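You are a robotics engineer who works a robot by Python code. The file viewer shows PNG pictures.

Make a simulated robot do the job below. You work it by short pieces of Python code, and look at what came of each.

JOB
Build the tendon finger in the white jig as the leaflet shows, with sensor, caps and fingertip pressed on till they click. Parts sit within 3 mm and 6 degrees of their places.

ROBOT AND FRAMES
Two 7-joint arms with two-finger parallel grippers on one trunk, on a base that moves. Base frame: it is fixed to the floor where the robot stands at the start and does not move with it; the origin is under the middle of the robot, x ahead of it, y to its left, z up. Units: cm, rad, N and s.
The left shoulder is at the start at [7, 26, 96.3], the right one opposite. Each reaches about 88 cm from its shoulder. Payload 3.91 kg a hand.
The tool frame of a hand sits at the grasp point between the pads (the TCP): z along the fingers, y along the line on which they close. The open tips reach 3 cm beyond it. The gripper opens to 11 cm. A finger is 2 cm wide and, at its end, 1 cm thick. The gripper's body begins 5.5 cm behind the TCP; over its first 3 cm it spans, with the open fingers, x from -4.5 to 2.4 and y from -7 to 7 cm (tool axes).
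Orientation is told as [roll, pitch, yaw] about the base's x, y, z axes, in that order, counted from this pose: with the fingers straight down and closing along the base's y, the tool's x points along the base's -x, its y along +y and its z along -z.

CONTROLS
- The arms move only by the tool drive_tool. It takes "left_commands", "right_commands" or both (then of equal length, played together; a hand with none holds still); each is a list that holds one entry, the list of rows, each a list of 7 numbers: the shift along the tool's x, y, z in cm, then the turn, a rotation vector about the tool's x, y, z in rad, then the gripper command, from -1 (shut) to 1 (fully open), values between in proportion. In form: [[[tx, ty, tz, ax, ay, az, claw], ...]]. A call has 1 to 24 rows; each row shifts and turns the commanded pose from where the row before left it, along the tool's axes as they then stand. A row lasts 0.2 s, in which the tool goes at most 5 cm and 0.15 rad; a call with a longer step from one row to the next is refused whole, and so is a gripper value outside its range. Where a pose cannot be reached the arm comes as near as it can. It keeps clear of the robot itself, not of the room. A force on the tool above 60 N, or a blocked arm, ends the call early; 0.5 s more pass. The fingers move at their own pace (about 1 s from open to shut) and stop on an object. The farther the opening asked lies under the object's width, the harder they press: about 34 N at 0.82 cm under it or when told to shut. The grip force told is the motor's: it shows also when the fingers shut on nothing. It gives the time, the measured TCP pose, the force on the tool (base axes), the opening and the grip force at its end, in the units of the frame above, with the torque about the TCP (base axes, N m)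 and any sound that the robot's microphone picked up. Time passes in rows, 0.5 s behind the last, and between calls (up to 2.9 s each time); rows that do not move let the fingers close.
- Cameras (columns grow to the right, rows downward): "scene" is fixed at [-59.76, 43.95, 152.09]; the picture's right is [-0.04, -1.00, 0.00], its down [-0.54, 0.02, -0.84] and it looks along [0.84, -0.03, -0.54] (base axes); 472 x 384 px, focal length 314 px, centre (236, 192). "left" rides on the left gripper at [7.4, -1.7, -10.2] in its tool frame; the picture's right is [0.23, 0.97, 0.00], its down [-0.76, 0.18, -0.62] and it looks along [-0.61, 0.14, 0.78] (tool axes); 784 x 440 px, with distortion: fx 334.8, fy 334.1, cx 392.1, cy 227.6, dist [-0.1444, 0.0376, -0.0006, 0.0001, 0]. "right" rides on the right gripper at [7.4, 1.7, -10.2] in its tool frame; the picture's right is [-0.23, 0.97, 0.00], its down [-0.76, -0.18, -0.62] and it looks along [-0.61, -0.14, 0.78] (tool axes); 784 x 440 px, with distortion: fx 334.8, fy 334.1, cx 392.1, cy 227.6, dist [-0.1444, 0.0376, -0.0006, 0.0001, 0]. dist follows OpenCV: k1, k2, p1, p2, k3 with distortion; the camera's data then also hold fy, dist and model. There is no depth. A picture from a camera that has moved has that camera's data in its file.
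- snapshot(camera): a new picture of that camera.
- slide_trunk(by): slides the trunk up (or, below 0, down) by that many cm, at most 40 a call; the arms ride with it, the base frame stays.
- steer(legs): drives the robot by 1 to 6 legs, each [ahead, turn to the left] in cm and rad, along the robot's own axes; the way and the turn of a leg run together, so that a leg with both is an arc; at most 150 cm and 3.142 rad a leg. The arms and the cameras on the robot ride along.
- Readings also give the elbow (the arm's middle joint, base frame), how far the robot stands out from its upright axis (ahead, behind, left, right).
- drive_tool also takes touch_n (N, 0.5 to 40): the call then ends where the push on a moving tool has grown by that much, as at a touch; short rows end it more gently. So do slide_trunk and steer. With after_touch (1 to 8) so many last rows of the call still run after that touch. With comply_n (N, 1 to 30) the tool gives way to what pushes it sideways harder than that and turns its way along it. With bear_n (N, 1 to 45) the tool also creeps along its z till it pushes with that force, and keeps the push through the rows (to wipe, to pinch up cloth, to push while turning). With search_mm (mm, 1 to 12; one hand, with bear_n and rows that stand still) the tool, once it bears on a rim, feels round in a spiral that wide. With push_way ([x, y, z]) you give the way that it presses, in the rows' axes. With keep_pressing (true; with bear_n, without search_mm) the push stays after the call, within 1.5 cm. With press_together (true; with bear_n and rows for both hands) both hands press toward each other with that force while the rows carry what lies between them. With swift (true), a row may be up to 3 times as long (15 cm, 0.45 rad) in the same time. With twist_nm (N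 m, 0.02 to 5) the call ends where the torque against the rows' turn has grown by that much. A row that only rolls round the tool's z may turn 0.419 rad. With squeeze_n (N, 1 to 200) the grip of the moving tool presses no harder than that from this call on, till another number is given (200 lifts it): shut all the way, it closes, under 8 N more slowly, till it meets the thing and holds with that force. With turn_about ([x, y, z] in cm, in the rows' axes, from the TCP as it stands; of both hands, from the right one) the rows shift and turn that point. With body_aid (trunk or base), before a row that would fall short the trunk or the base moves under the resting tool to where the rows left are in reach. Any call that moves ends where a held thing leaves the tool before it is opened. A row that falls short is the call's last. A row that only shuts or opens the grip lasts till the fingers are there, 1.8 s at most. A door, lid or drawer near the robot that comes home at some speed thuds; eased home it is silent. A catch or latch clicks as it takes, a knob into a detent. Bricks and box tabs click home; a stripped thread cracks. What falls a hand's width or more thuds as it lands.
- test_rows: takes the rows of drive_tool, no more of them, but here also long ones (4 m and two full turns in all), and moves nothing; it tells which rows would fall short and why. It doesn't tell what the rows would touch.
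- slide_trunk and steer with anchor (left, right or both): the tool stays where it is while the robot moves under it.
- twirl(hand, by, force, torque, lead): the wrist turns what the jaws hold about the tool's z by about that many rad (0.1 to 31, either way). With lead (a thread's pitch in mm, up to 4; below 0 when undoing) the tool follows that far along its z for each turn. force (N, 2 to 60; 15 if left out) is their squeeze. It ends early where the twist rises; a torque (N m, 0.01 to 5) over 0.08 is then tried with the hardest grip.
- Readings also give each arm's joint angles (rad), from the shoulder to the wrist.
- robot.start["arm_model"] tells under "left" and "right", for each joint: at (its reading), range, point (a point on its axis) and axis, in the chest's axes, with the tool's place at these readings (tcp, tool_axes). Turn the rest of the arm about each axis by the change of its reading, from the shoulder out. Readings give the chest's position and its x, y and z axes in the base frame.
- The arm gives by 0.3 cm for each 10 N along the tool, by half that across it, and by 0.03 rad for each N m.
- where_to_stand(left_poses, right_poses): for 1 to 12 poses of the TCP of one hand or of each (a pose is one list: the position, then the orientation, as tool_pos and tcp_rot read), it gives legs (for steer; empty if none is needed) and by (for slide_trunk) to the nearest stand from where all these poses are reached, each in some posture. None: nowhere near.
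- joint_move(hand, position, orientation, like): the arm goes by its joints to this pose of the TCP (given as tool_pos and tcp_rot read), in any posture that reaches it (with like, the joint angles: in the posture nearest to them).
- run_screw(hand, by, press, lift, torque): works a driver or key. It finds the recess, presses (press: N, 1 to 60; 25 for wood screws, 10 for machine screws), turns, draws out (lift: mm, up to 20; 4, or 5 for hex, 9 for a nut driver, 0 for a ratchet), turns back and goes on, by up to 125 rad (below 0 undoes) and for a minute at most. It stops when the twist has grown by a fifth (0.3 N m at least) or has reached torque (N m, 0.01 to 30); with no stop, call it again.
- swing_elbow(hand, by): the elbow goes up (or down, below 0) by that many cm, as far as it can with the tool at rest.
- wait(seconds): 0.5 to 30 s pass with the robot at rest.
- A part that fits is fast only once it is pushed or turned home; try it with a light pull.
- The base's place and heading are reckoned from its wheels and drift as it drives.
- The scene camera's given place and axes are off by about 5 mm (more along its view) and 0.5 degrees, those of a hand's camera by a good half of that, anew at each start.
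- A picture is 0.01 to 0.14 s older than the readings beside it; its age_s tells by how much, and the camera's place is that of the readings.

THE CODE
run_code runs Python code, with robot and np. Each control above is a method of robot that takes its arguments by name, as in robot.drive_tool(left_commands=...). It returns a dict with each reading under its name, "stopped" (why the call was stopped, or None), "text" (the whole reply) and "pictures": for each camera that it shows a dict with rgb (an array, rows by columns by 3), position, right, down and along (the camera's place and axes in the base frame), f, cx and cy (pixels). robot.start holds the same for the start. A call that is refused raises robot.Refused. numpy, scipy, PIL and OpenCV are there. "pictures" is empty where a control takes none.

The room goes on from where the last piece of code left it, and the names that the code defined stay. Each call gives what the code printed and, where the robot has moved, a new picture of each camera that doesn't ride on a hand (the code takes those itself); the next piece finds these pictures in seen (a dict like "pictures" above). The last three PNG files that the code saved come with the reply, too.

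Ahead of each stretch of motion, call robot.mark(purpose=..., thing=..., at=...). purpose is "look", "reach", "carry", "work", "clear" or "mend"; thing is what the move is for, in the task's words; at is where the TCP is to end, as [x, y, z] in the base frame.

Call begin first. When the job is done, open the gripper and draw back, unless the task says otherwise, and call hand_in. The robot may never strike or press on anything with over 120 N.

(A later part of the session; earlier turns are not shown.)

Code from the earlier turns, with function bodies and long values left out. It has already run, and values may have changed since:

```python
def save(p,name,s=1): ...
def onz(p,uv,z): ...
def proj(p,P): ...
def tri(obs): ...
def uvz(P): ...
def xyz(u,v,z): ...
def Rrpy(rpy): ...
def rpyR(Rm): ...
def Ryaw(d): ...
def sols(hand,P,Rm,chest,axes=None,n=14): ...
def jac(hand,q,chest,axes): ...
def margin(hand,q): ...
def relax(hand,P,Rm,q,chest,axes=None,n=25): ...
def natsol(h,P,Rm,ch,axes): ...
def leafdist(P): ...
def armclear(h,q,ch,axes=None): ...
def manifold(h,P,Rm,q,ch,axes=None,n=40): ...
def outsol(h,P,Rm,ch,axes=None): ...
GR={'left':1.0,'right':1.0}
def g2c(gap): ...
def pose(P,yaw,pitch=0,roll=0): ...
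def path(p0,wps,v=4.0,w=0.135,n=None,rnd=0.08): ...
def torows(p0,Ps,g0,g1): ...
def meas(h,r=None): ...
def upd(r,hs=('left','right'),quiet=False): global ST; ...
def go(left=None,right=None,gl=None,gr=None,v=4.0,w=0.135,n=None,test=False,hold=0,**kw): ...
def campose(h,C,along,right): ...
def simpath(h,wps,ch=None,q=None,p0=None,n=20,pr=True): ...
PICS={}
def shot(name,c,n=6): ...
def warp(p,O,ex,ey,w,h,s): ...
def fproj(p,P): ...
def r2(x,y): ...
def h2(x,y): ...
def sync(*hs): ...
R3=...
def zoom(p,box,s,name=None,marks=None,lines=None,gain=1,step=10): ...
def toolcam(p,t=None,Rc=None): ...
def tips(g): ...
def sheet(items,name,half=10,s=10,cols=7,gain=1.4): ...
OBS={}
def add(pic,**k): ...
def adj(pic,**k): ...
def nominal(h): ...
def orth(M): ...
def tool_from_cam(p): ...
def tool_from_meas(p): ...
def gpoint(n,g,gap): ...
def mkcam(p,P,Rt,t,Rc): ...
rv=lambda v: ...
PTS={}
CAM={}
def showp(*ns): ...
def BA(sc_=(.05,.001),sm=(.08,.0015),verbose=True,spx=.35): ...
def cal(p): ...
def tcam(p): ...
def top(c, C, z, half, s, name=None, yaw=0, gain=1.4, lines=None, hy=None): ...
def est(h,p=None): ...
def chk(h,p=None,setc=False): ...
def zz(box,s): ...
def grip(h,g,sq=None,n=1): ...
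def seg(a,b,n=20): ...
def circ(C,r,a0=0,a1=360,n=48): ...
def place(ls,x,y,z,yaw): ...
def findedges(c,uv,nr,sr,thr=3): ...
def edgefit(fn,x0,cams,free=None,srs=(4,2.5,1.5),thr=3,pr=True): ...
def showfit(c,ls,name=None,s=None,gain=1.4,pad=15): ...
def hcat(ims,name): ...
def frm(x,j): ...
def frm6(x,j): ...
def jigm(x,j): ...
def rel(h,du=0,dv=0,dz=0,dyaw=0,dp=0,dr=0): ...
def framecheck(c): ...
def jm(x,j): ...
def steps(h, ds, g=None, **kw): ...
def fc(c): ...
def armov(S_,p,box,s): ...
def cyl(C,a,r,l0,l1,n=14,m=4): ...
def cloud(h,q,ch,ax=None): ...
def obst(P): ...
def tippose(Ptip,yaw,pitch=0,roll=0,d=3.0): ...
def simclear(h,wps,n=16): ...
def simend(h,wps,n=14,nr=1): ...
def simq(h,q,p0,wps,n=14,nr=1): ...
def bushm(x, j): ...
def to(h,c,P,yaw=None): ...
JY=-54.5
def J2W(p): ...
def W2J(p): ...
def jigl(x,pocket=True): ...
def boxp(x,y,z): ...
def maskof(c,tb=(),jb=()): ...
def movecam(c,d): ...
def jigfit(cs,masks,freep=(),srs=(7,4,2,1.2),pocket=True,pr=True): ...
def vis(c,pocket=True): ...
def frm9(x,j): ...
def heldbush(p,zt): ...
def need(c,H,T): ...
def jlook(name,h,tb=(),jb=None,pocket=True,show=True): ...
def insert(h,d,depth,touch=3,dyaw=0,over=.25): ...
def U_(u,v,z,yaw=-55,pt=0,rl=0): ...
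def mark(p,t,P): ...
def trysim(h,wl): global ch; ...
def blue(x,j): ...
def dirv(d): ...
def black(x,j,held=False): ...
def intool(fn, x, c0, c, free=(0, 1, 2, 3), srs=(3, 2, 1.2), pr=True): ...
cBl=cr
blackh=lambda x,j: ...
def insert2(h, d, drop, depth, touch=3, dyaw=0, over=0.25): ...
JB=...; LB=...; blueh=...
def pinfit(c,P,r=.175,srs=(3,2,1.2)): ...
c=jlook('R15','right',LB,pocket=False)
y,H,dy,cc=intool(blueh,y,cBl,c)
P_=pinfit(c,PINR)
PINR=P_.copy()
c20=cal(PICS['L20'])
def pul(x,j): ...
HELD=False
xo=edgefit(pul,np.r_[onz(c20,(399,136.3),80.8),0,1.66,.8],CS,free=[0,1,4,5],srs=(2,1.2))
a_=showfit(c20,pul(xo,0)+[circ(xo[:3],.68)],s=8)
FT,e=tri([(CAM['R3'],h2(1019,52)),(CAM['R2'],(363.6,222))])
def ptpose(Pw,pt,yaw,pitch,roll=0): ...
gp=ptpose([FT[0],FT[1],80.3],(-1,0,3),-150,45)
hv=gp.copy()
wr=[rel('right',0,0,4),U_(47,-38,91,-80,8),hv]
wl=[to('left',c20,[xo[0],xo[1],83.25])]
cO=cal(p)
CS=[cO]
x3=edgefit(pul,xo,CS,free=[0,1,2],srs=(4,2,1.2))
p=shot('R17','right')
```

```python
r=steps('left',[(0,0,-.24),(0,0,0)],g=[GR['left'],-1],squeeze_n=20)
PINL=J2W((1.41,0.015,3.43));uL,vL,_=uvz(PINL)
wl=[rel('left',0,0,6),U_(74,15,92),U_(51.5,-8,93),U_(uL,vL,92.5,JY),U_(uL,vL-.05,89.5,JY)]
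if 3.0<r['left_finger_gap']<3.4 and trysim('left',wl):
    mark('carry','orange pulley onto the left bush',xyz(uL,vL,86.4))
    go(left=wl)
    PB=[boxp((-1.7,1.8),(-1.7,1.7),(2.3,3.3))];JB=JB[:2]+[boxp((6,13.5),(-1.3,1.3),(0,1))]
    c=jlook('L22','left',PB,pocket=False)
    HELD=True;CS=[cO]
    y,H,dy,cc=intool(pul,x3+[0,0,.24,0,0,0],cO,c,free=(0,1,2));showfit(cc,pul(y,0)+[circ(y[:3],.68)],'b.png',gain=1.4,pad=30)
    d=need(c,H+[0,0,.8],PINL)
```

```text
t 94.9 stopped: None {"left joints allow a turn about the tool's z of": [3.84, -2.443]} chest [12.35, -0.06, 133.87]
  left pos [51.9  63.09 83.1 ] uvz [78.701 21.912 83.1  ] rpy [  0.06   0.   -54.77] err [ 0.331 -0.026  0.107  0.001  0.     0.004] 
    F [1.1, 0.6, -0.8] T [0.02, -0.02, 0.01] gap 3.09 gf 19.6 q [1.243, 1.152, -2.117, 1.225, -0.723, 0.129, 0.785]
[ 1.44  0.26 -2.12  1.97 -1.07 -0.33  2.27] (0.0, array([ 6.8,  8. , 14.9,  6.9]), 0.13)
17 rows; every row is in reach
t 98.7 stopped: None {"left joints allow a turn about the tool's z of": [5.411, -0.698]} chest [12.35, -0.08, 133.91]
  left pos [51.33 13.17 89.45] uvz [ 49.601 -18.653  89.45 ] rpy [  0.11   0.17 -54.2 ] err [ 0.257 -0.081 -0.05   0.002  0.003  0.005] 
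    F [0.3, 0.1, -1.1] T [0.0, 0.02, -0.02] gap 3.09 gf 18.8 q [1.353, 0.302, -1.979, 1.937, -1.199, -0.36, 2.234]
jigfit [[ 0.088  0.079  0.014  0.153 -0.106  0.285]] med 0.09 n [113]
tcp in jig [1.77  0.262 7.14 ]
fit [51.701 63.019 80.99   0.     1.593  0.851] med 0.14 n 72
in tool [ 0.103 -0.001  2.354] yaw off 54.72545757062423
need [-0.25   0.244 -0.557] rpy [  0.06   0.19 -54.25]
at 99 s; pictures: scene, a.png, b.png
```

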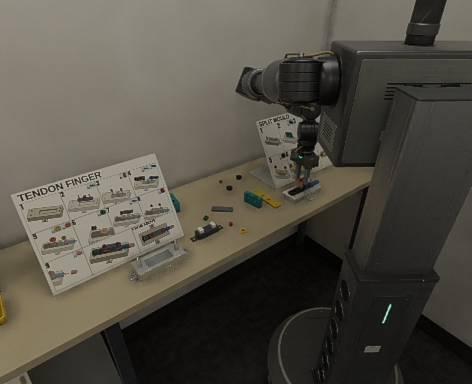

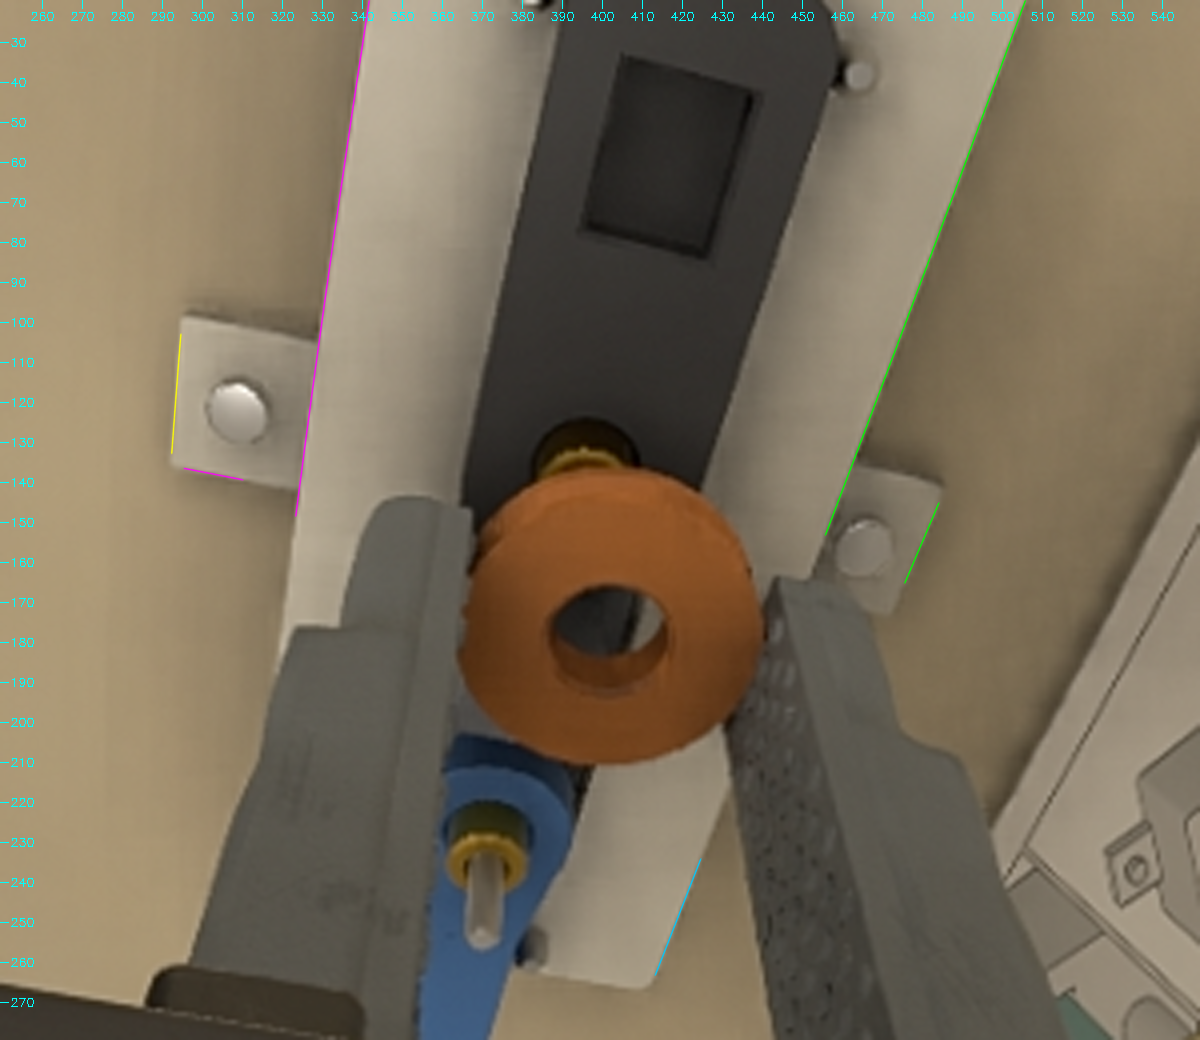

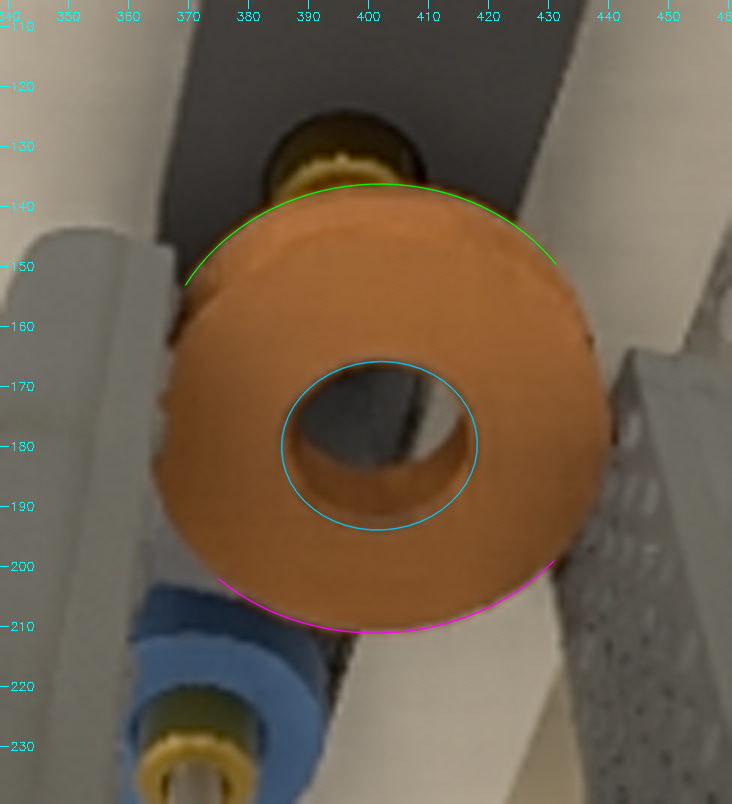

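```python
go(left=[rel('left',d[0],d[1],-.15),rel('left',d[0],d[1],d[2]-1.63+.25)],v=.6)
c=jlook('L23','left',PB,pocket=False)
P_=pinfit(c,PINL);d=need(c,H+[0,0,.8],P_)
Hc=c['P']+c['Rt']@H
showfit(c,[circ(Hc,.68),circ(Hc-[0,0,.75],.6),circ(np.r_[P_[:2],84.1],.55),circ(P_,.175)],'b.png',gain=1.3,s=14);
```

```text
t 100.0 stopped: None {"left joints allow a turn about the tool's z of": [5.236, -0.873]} chest [12.35, -0.08, 133.91]
  left pos [51.11 13.28 87.61] uvz [ 49.484 -18.437  87.61 ] rpy [  0.11   0.17 -54.2 ] err [ 0.382 -0.028  0.047  0.002  0.003  0.005] 
    F [0.0, 0.1, 0.4] T [0.0, 0.01, 0.0] gap 3.09 gf 19.3 q [1.311, 0.302, -1.993, 1.899, -1.173, -0.391, 2.196]
jigfit [[ 0.013  0.008 -0.006  0.09   0.088 -0.093]] med 0.10 n [104]
tcp in jig [1.493 0.02  5.191]
fit [51.029 13.244 85.76 ] med 0.15 n 24
pin [ 1.44  -0.026  3.43 ]
need [-0.049 -0.061  1.393] rpy [  0.08   0.19 -54.23]
at 100 s; pictures: scene, a.png, b.png
```

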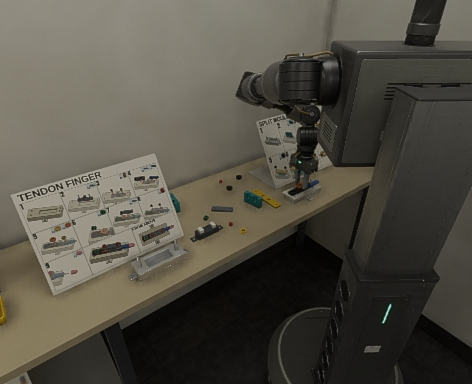

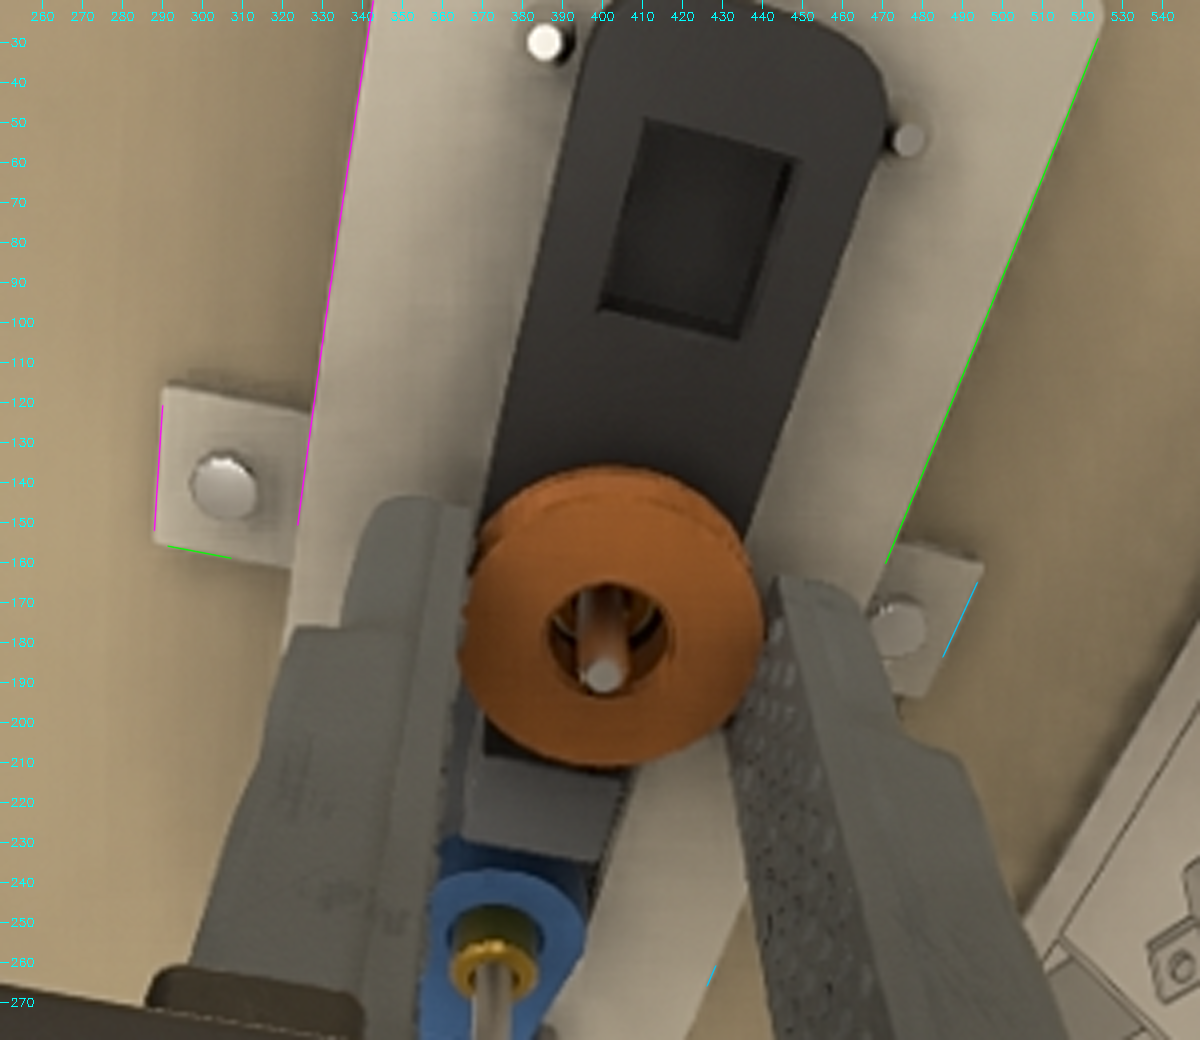

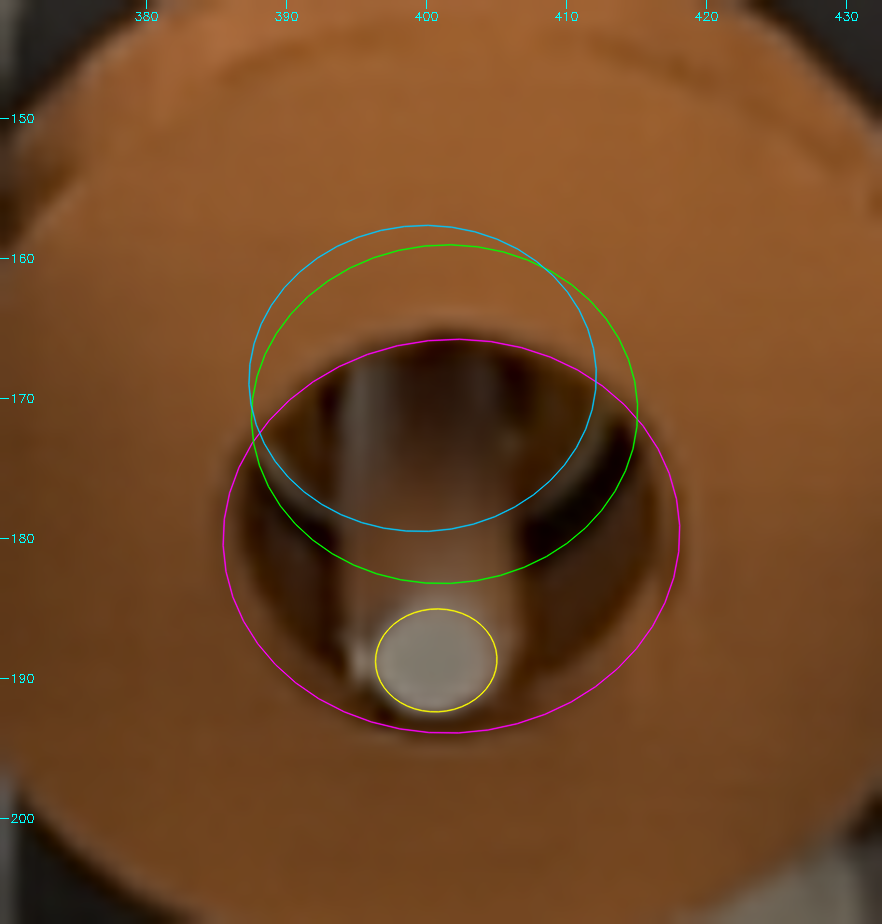

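```python
cL23=c
r=steps('left',[(-.015,-.03,-.12),(0,0,-.15),(0,0,-.15),(0,0,-.25),(0,0,-.25),(0,0,-.15),(0,0,-.12),(0,0,-.12),(0,0,-.12)],touch_n=3)
c=jlook('L24','left',PB,pocket=False)
P_=pinfit(c,PINL);d=need(c,H+[0,0,.8],P_)
S3=shot('S3','scene',6)
hcat([zoom(S3,(170,170,280,250),10)],'b.png')
print(fproj(S3,[PTS['chip'],PTS['ch1'],PTS['ch2'],PTS['k1'],PTS['k2']]))
```

```text
t 102.2 stopped: stopped in row 9 (left hand): the force on the tool changed by as much as was asked; the commanded pose now lies on the row's line, as far along as the tool got {"left joints allow a turn about the tool's z of": [5.236, -0.873], 'stopped in row 9 (left hand)': "the force on the tool changed by as much as was asked; the commanded pose now lies on the row's line, as far along as the tool got"} chest [12.35, -0.09, 133.9]
  left pos [51.15 13.16 86.48] uvz [ 49.448 -18.558  86.48 ] rpy [  0.23   0.17 -54.2 ] err [ 0.417 -0.114  0.347  0.004  0.003  0.005] 
    F [-0.1, -0.4, 1.0] T [-0.03, 0.01, 0.03] gap 3.09 gf 19.3 q [1.29, 0.302, -1.997, 1.869, -1.155, -0.403, 2.166]
jigfit [[ 0.081  0.061  0.038 -0.033  0.045  1.176]] med 0.11 n [92]
tcp in jig [1.529 0.121 4.15 ]
fit [51.062 13.302 85.76 ] med 0.14 n 24
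pin [1.412 0.034 3.43 ]
need [-0.093  0.002  2.434] rpy [  0.16   0.2  -54.19]
[[205.399 213.21 ]
 [229.495 205.541]
 [214.338 204.82 ]
 [229.026 183.689]
 [238.564 172.926]]
at 102 s; pictures: scene, a.png, b.png
```

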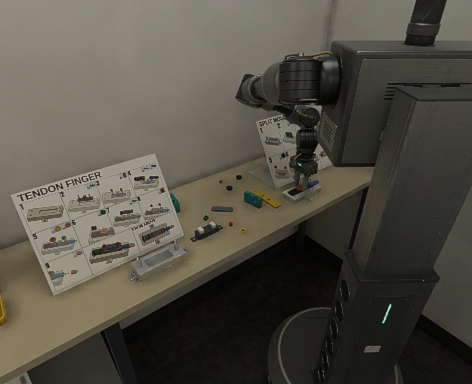

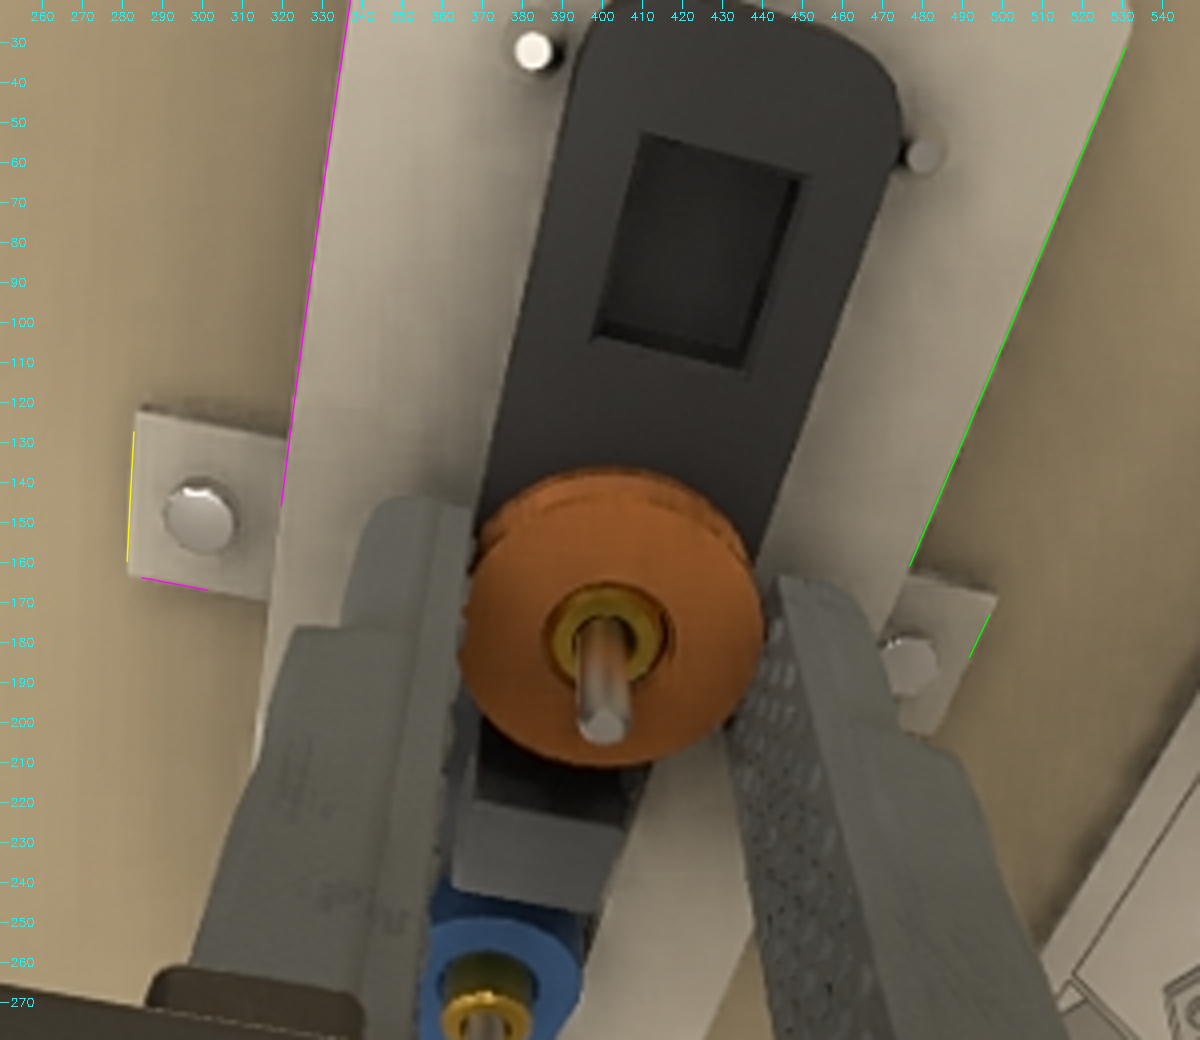

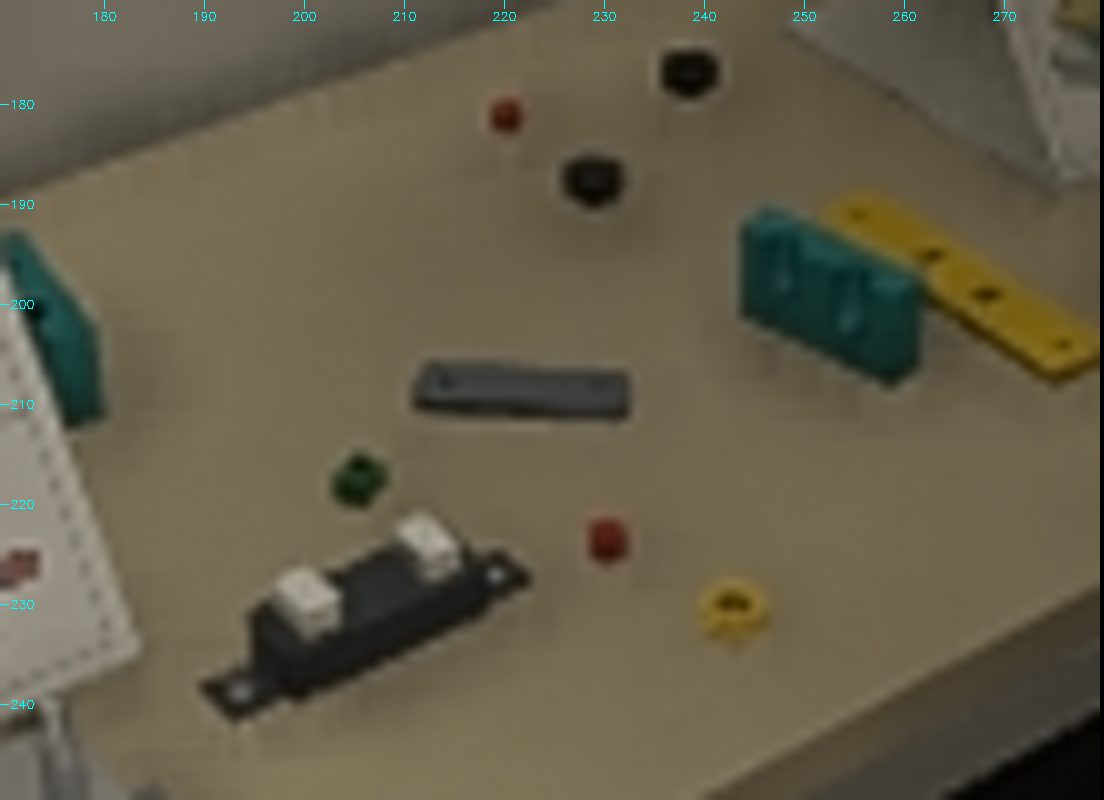

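```python
PINL=P_.copy();cL24=c
PY=onz(S3,(242.8,226.8),80.8);PC1=onz(S3,(230.2,220.6),80.7);PC2=onz(S3,(220.1,178.0),80.7);print(uvz(PY),uvz(PC1),uvz(PC2))
mark('clear','orange pulley',rel('left',0,0,5))
grip('left',g2c(4.3))
uy,vy,_=uvz(PY)
wl=[rel('left',0,0,5),U_(47,-4,92),U_(uy,vy-2,91.5),U_(uy,vy,87.5)]
if trysim('left',wl):
    go(left=wl+[U_(uy,vy,83.2)],test=True)
    mark('reach','yellow pulley',xyz(uy,vy,83.15))
    go(left=wl)
    p=shot('L25','left');chk('left',p);save(p,'a.png',2)
```

```text
[44.495 15.763 80.8  ] [50.196 17.174 80.7  ] [77.925  2.556 80.7  ]
t 102.7 stopped: None {'left_mean force': [0.32, -0.42, 0.19], 'right_mean force': [0.05, -0.05, 0.17], "left joints allow a turn about the tool's z of": [5.236, -0.873]} chest [12.36, -0.09, 133.91]
  left pos [51.18 13.17 86.46] uvz [ 49.478 -18.567  86.46 ] rpy [  0.23   0.17 -54.2 ] err [ 0.061 -0.025  0.019  0.004  0.003  0.005] 
    F [-1.0, -0.1, -0.1] T [0.05, -0.01, 0.0] gap 4.31 gf 0.1 q [1.29, 0.302, -1.997, 1.869, -1.155, -0.403, 2.166]
[ 0.99  1.3  -2.2   2.41 -0.62 -0.9   1.3 ] (0.028, array([14.9,  6.9, 22.9, 16.4]), 0.2)
12 rows; left hand would fall short: row 8, 9 (row 8: joint 3, 4 at its end (1 is at the shoulder); short by 1.1 cm and 0.0 rad; another posture of the arm reaches the last pose; with body_aid the robot looks for a place from which the rows are in reach)
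at 103 s; pictures: scene
```

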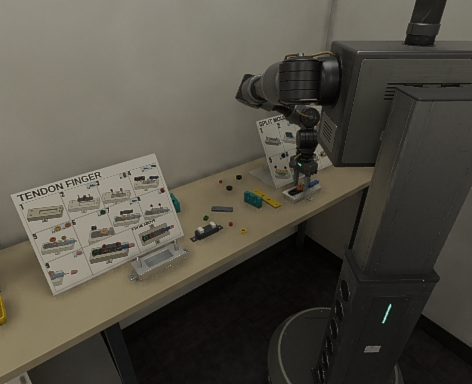

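```python
wl=[rel('left',0,0,4.5),U_(51,-6,91),U_(50.5,6,89.5),U_(46,14,88),U_(uy,vy,86.3)]
if trysim('left',wl):
    t=go(left=wl+[U_(uy,vy,83.2)],test=True)
    if 'every row' in t['text']:
        mark('reach','yellow pulley',xyz(uy,vy,83.15))
        go(left=wl,v=3.2)
        p=shot('L25','left');chk('left',p);save(p,'a.png',2)
```

```text
[ 0.81  1.3  -2.02  2.37 -0.64 -0.9   1.26] (0.0, array([12.3,  6.9, 22.8, 16.4]), 0.12)
12 rows; every row is in reach
13 rows; every row is in reach
t 106.2 stopped: None {"left joints allow a turn about the tool's z of": [4.189, -1.745]} chest [12.26, -0.01, 133.97]
  left pos [27.32 38.22 86.44] uvz [44.301 15.638 86.44 ] rpy [  0.17   0.   -54.72] err [-0.087 -0.214  0.14   0.003  0.     0.005] 
    F [0.4, 0.7, 0.0] T [0.06, 0.0, 0.03] gap 4.31 gf 0.1 q [0.878, 1.283, -2.105, 2.374, -0.602, -0.909, 1.267]
est left [27.317 38.185 86.351] [44.279 15.611 86.351] [  0.22   0.02 -54.73] minus cmd [-0.09  -0.248  0.051] [0.22 0.02 0.27]
at 106 s; pictures: scene, a.png
```

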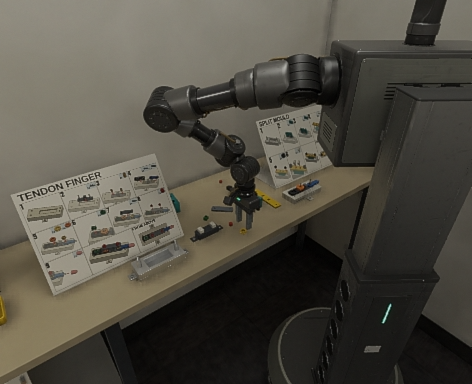

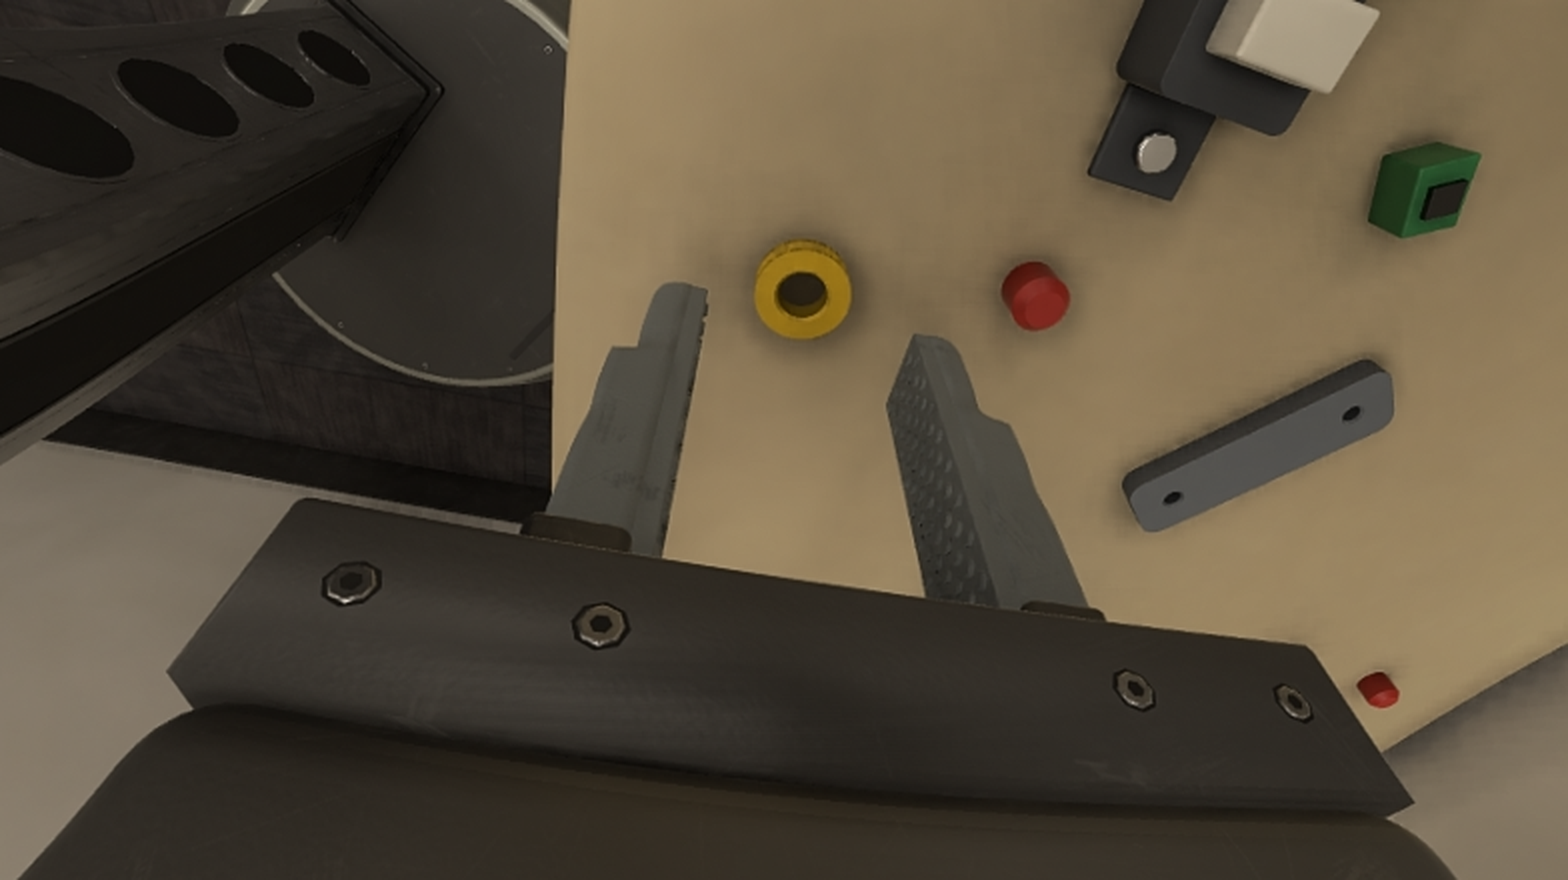

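```python
add('L25',ch1=h2(1173,498),ch2=h2(1352,414),chip=h2(1446,201))
BA(sc_=(.1,.001),sm=(.09,.0012),verbose=False);showp('ch1','ch2','chip')
c=CAM['L25'];print(c['P']);CS=[c];HELD=False
xy=edgefit(pul,np.r_[onz(c,h2(803,294),80.78),0,1.2,.85],CS,free=[0,1,4],srs=(2,1.2))
go(left=[to('left',c,[xy[0],xy[1],83.15])],gl=g2c(3.7),v=1.4)
p=shot('L26','left');chk('left',p);cO=cal(p);CS=[cO]
x3=edgefit(pul,xy,CS,free=[0,1,2],srs=(4,2,1.2));print(cO['Rt'].T@(x3[:3]-cO['P']))
showfit(cO,pul(x3,0),'a.png',s=6,pad=40);save(p,'b.png',2)
```

```text
cost 137.4 dof 266
ch1 [40.793 42.923 80.721] [58.035 11.762 80.721] [0.039 0.043 0.054]
ch2 [41.492 48.887 80.722] [62.029 16.247 80.722] [0.039 0.04  0.054]
chip [35.228 52.083 81.391] [58.731 22.458 81.391] [0.041 0.043 0.056]
[27.304 38.248 86.38 ]
fit [27.351 38.331 80.78   0.     1.194  0.85 ] med 0.12 n 100
t 107.4 stopped: None {"left joints allow a turn about the tool's z of": [4.189, -1.745]} chest [12.27, -0.01, 133.97]
  left pos [27.34 38.39 83.03] uvz [44.415 15.766 83.03 ] rpy [  0.17   0.   -54.72] err [-0.114 -0.126 -0.04   0.003  0.     0.005] 
    F [-0.5, 0.2, -1.0] T [-0.01, -0.01, -0.02] gap 3.71 gf 0.1 q [0.789, 1.243, -2.093, 2.271, -0.464, -0.888, 1.154]
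est left [27.314 38.368 83.104] [44.382 15.763 83.104] [  0.18   0.03 -54.79] minus cmd [-0.14  -0.148  0.035] [0.18 0.03 0.21]
fit [27.615 38.148 80.319  0.     1.194  0.85 ] med 0.20 n 100
[-0.355  0.11   2.785]
at 107 s; pictures: scene, a.png, b.png
```

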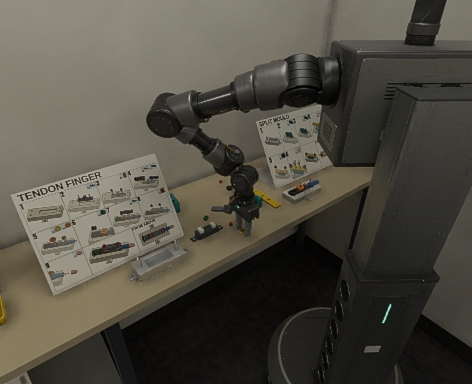

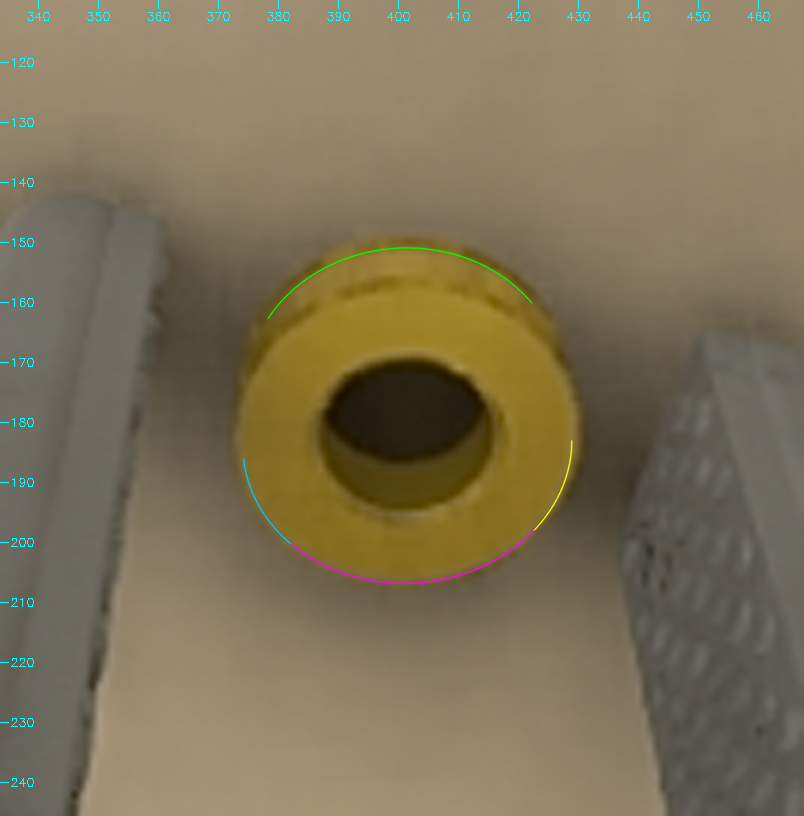

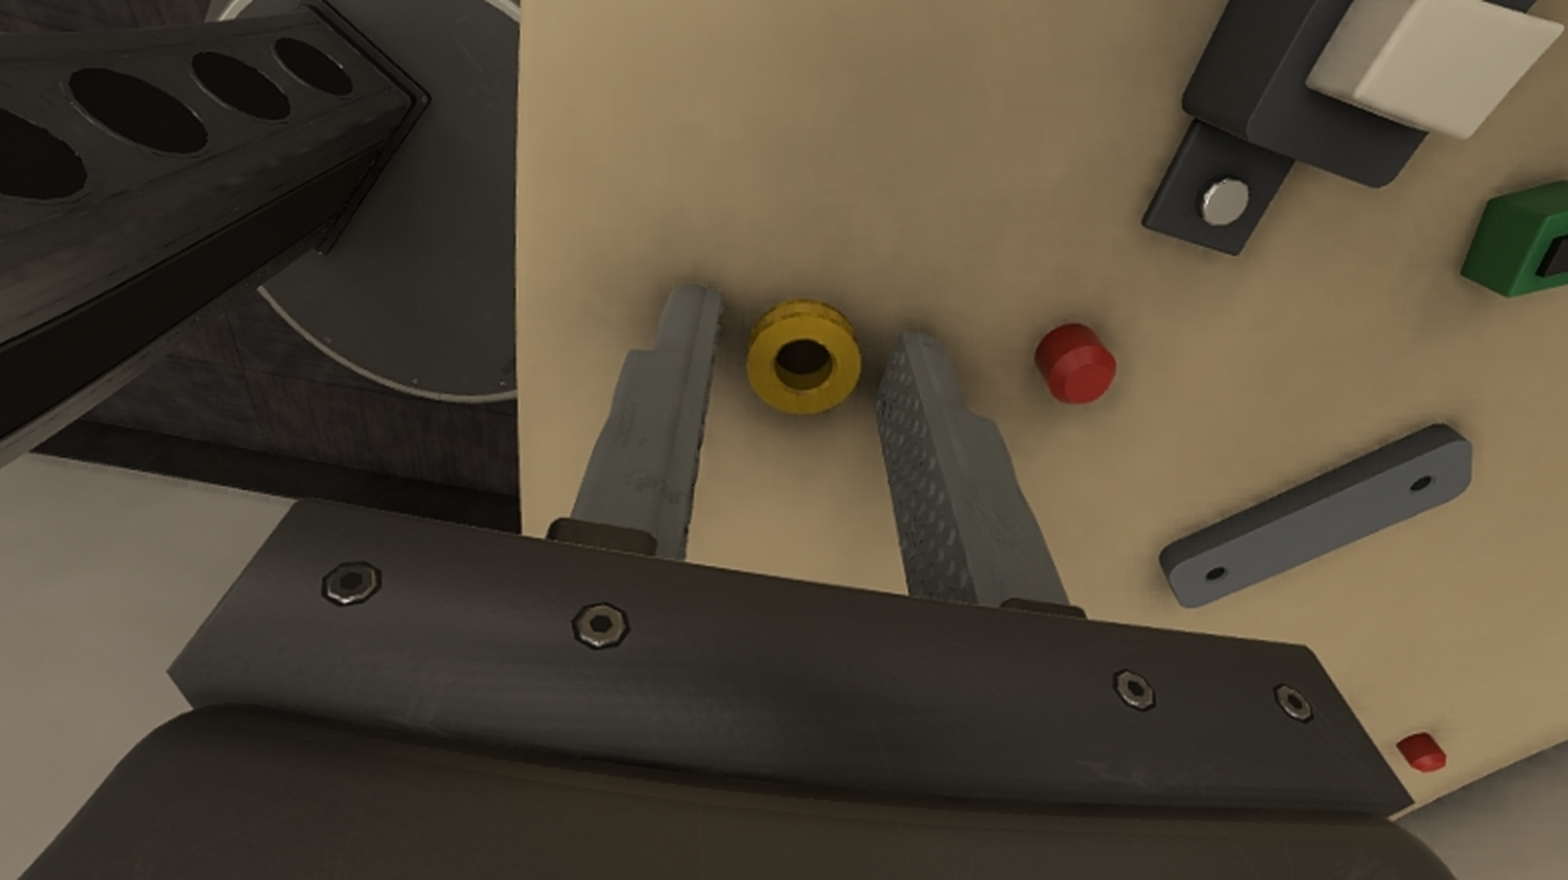

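```python
add('L26',ch1=h2(1216,574),ch2=h2(1422,484),hs=h2(1227,202),cap1=h2(1083.5,380));add('L25',hs=h2(1157,152),cap1=h2(1040,307))
sheet([(a+b,PICS[a],OBS[a,b]) for a in('L25','L26') for b in('ch1','ch2','hs','cap1')],'c.png',half=20,s=7,cols=4)
BA(sc_=(.1,.001),sm=(.09,.0012),verbose=False);showp('cap1');cO=CAM['L26'];CS=[cO];print(cO['P'])
x3=edgefit(pul,np.r_[onz(cO,(401.5,182.3),80.76),xy[3:]],CS,free=[0,1],srs=(1.2,1));print(cO['Rt'].T@(x3[:3]-cO['P']))
r=grip('left',-1,20)
uR,vR,_=uvz(PINR)
wl=[rel('left',0,0,3),U_(46.5,14,88.5),U_(50.5,6,90),U_(51,-6,92),U_(uR,vR+.5,92),U_(uR-.1,vR+.15,89.5,JY)]
if 2.2<r['left_finger_gap']<2.5 and trysim('left',wl):
    mark('carry','yellow pulley onto the right bush',xyz(uR,vR,86.4))
    go(left=wl)
    c=jlook('L27','left',PB,pocket=False)
    HELD=True;CS=[cO]
    y,H,dy,cc=intool(pul,x3,cO,c,free=(0,1),srs=(1.5,1));showfit(cc,pul(y,0)+[circ(y[:3],.68)],'b.png',gain=1.4,pad=30)
    d=need(c,H+[0,0,.8],PINR)
```

```text
cost 157.9 dof 278
cap1 [30.688 42.771 81.966] [49.671 17.434 81.966] [0.197 0.04  0.263]
[27.328 38.394 83.127]
fit [27.394 38.362 80.76   0.     1.194  0.85 ] med 0.11 n 100
[-0.066  0.028  2.367]
t 108.1 stopped: None {'left_mean force': [0.07, 0.31, 0.03], 'right_mean force': [-0.15, 0.08, -0.43], "left joints allow a turn about the tool's z of": [4.189, -1.745]} chest [12.26, -0.02, 133.97]
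  left pos [27.35 38.41 83.02] uvz [44.435 15.776 83.02 ] rpy [  0.17   0.   -54.72] err [-0.104 -0.106 -0.05   0.003  0.     0.005] 
    F [0.5, -0.1, -0.7] T [0.0, -0.02, 0.0] gap 2.3 gf 12.3 q [0.791, 1.244, -2.091, 2.269, -0.466, -0.887, 1.154]
[ 1.45  0.14 -2.09  1.78 -1.06 -0.23  2.24] (0.0, array([11.7,  8.1, 22.7, 16.5]), 0.13)
14 rows; every row is in reach
t 111.4 stopped: None {"left joints allow a turn about the tool's z of": [5.411, -0.873]} chest [12.28, 0.06, 134.0]
  left pos [54.46  8.57 89.56] uvz [ 49.527 -24.217  89.56 ] rpy [  0.11  -0.06 -54.32] err [ 0.119  0.116  0.06   0.002 -0.001  0.003] 
    F [0.5, 0.2, 0.1] T [-0.04, 0.02, -0.03] gap 2.3 gf 19.7 q [1.358, 0.19, -1.943, 1.77, -1.204, -0.288, 2.19]
jigfit [[ 0.066  0.046  0.037  0.206 -0.283 -0.004]] med 0.11 n [113]
tcp in jig [7.261 0.116 7.28 ]
fit [27.376 38.337 80.76   0.     1.194  0.85 ] med 0.09 n 72
in tool [-0.076 -0.     2.367] yaw off 54.79872534025958
need [-0.134 -0.071 -0.683] rpy [  0.12  -0.12 -54.27]
at 111 s; pictures: scene, c.png, a.png, b.png
```

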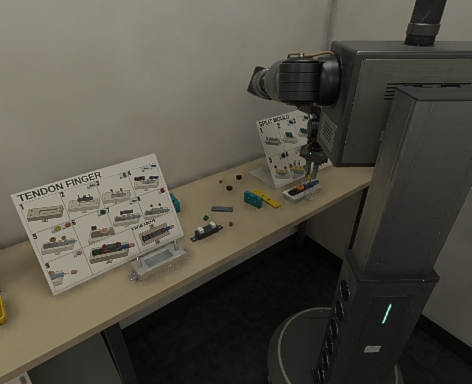

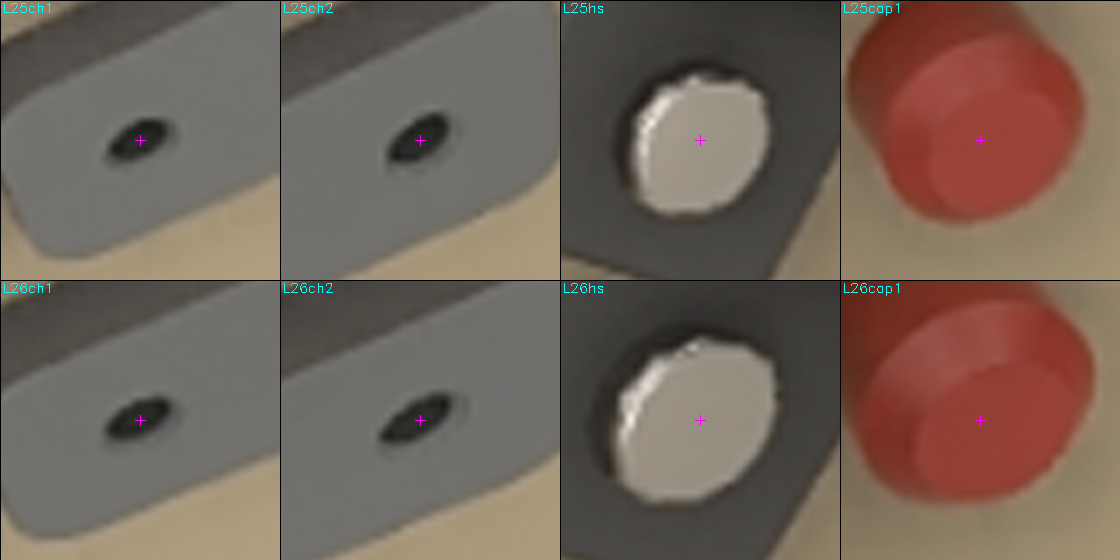

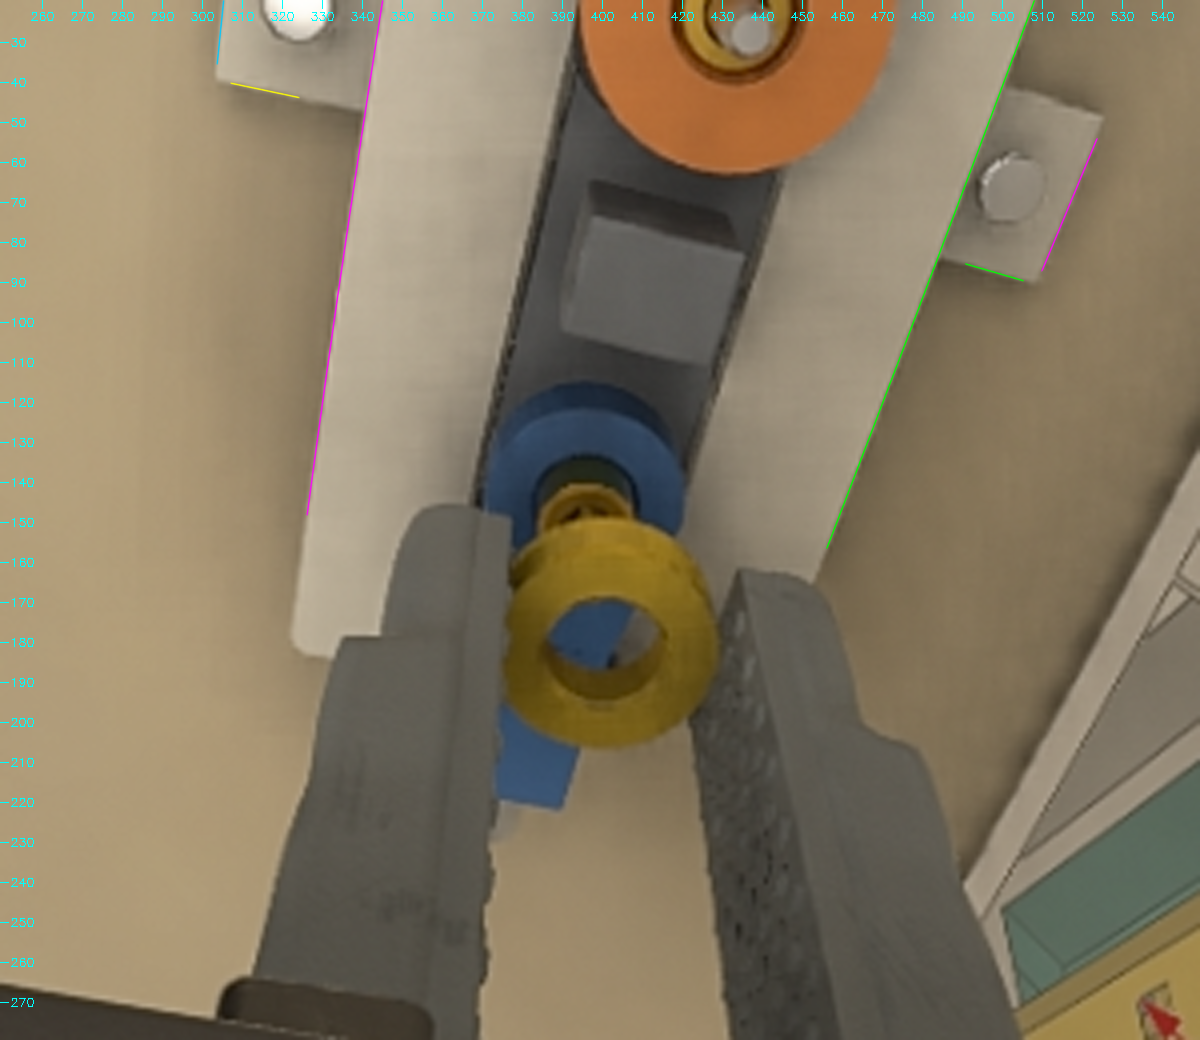

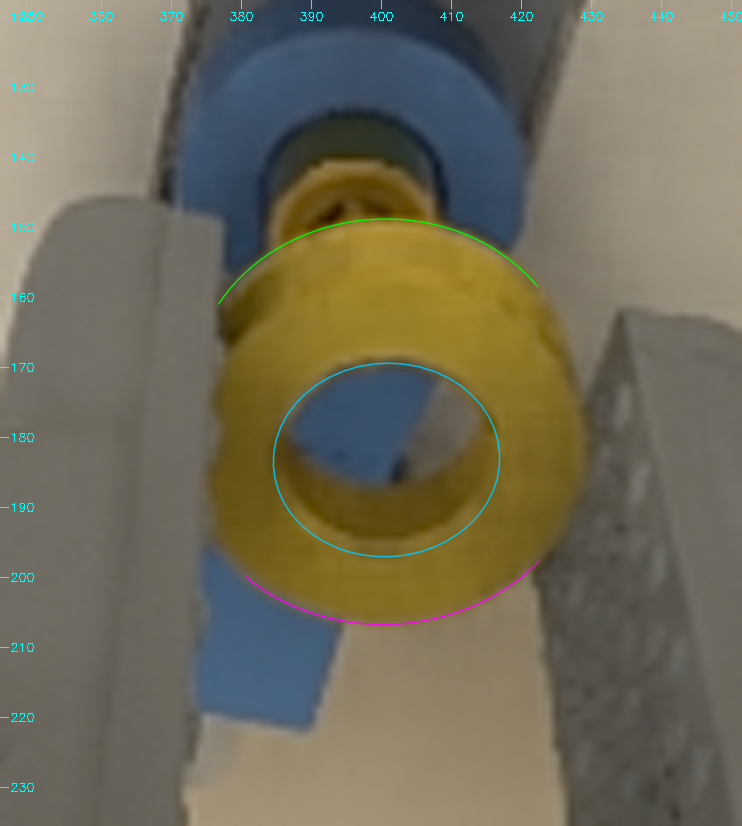

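```python
go(left=[rel('left',d[0],d[1],-.2),rel('left',d[0],d[1],d[2]-1.63+.25)],v=.7)
c=jlook('L28','left',PB,pocket=False,show=False)
P_=pinfit(c,PINR);d=need(c,H+[0,0,.8],P_)
Hc=c['P']+c['Rt']@H
showfit(c,[circ(Hc,.68),circ(Hc-[0,0,.75],.6),circ(np.r_[P_[:2],84.1],.55),circ(P_,.175)],'b.png',gain=1.5,s=14);
```

```text
t 112.8 stopped: None {"left joints allow a turn about the tool's z of": [5.411, -0.873]} chest [12.29, 0.03, 134.0]
  left pos [54.39  8.27 87.5 ] uvz [ 49.297 -24.422  87.5  ] rpy [  0.11   0.   -54.32] err [ 0.118 -0.049  0.063  0.002  0.     0.003] 
    F [0.3, -0.9, -0.8] T [0.0, 0.01, -0.02] gap 2.3 gf 19.7 q [1.316, 0.176, -1.958, 1.714, -1.175, -0.311, 2.149]
jigfit [[ 0.038  0.033 -0.014  0.232 -0.314  0.007]] med 0.10 n [108]
tcp in jig [ 7.447 -0.099  5.116]
fit [54.51   8.411 85.76 ] med 0.25 n 24
pin [7.397 0.002 3.43 ]
need [0.093 0.127 1.481] rpy [  0.13   0.01 -54.26]
at 113 s; pictures: scene, b.png
```

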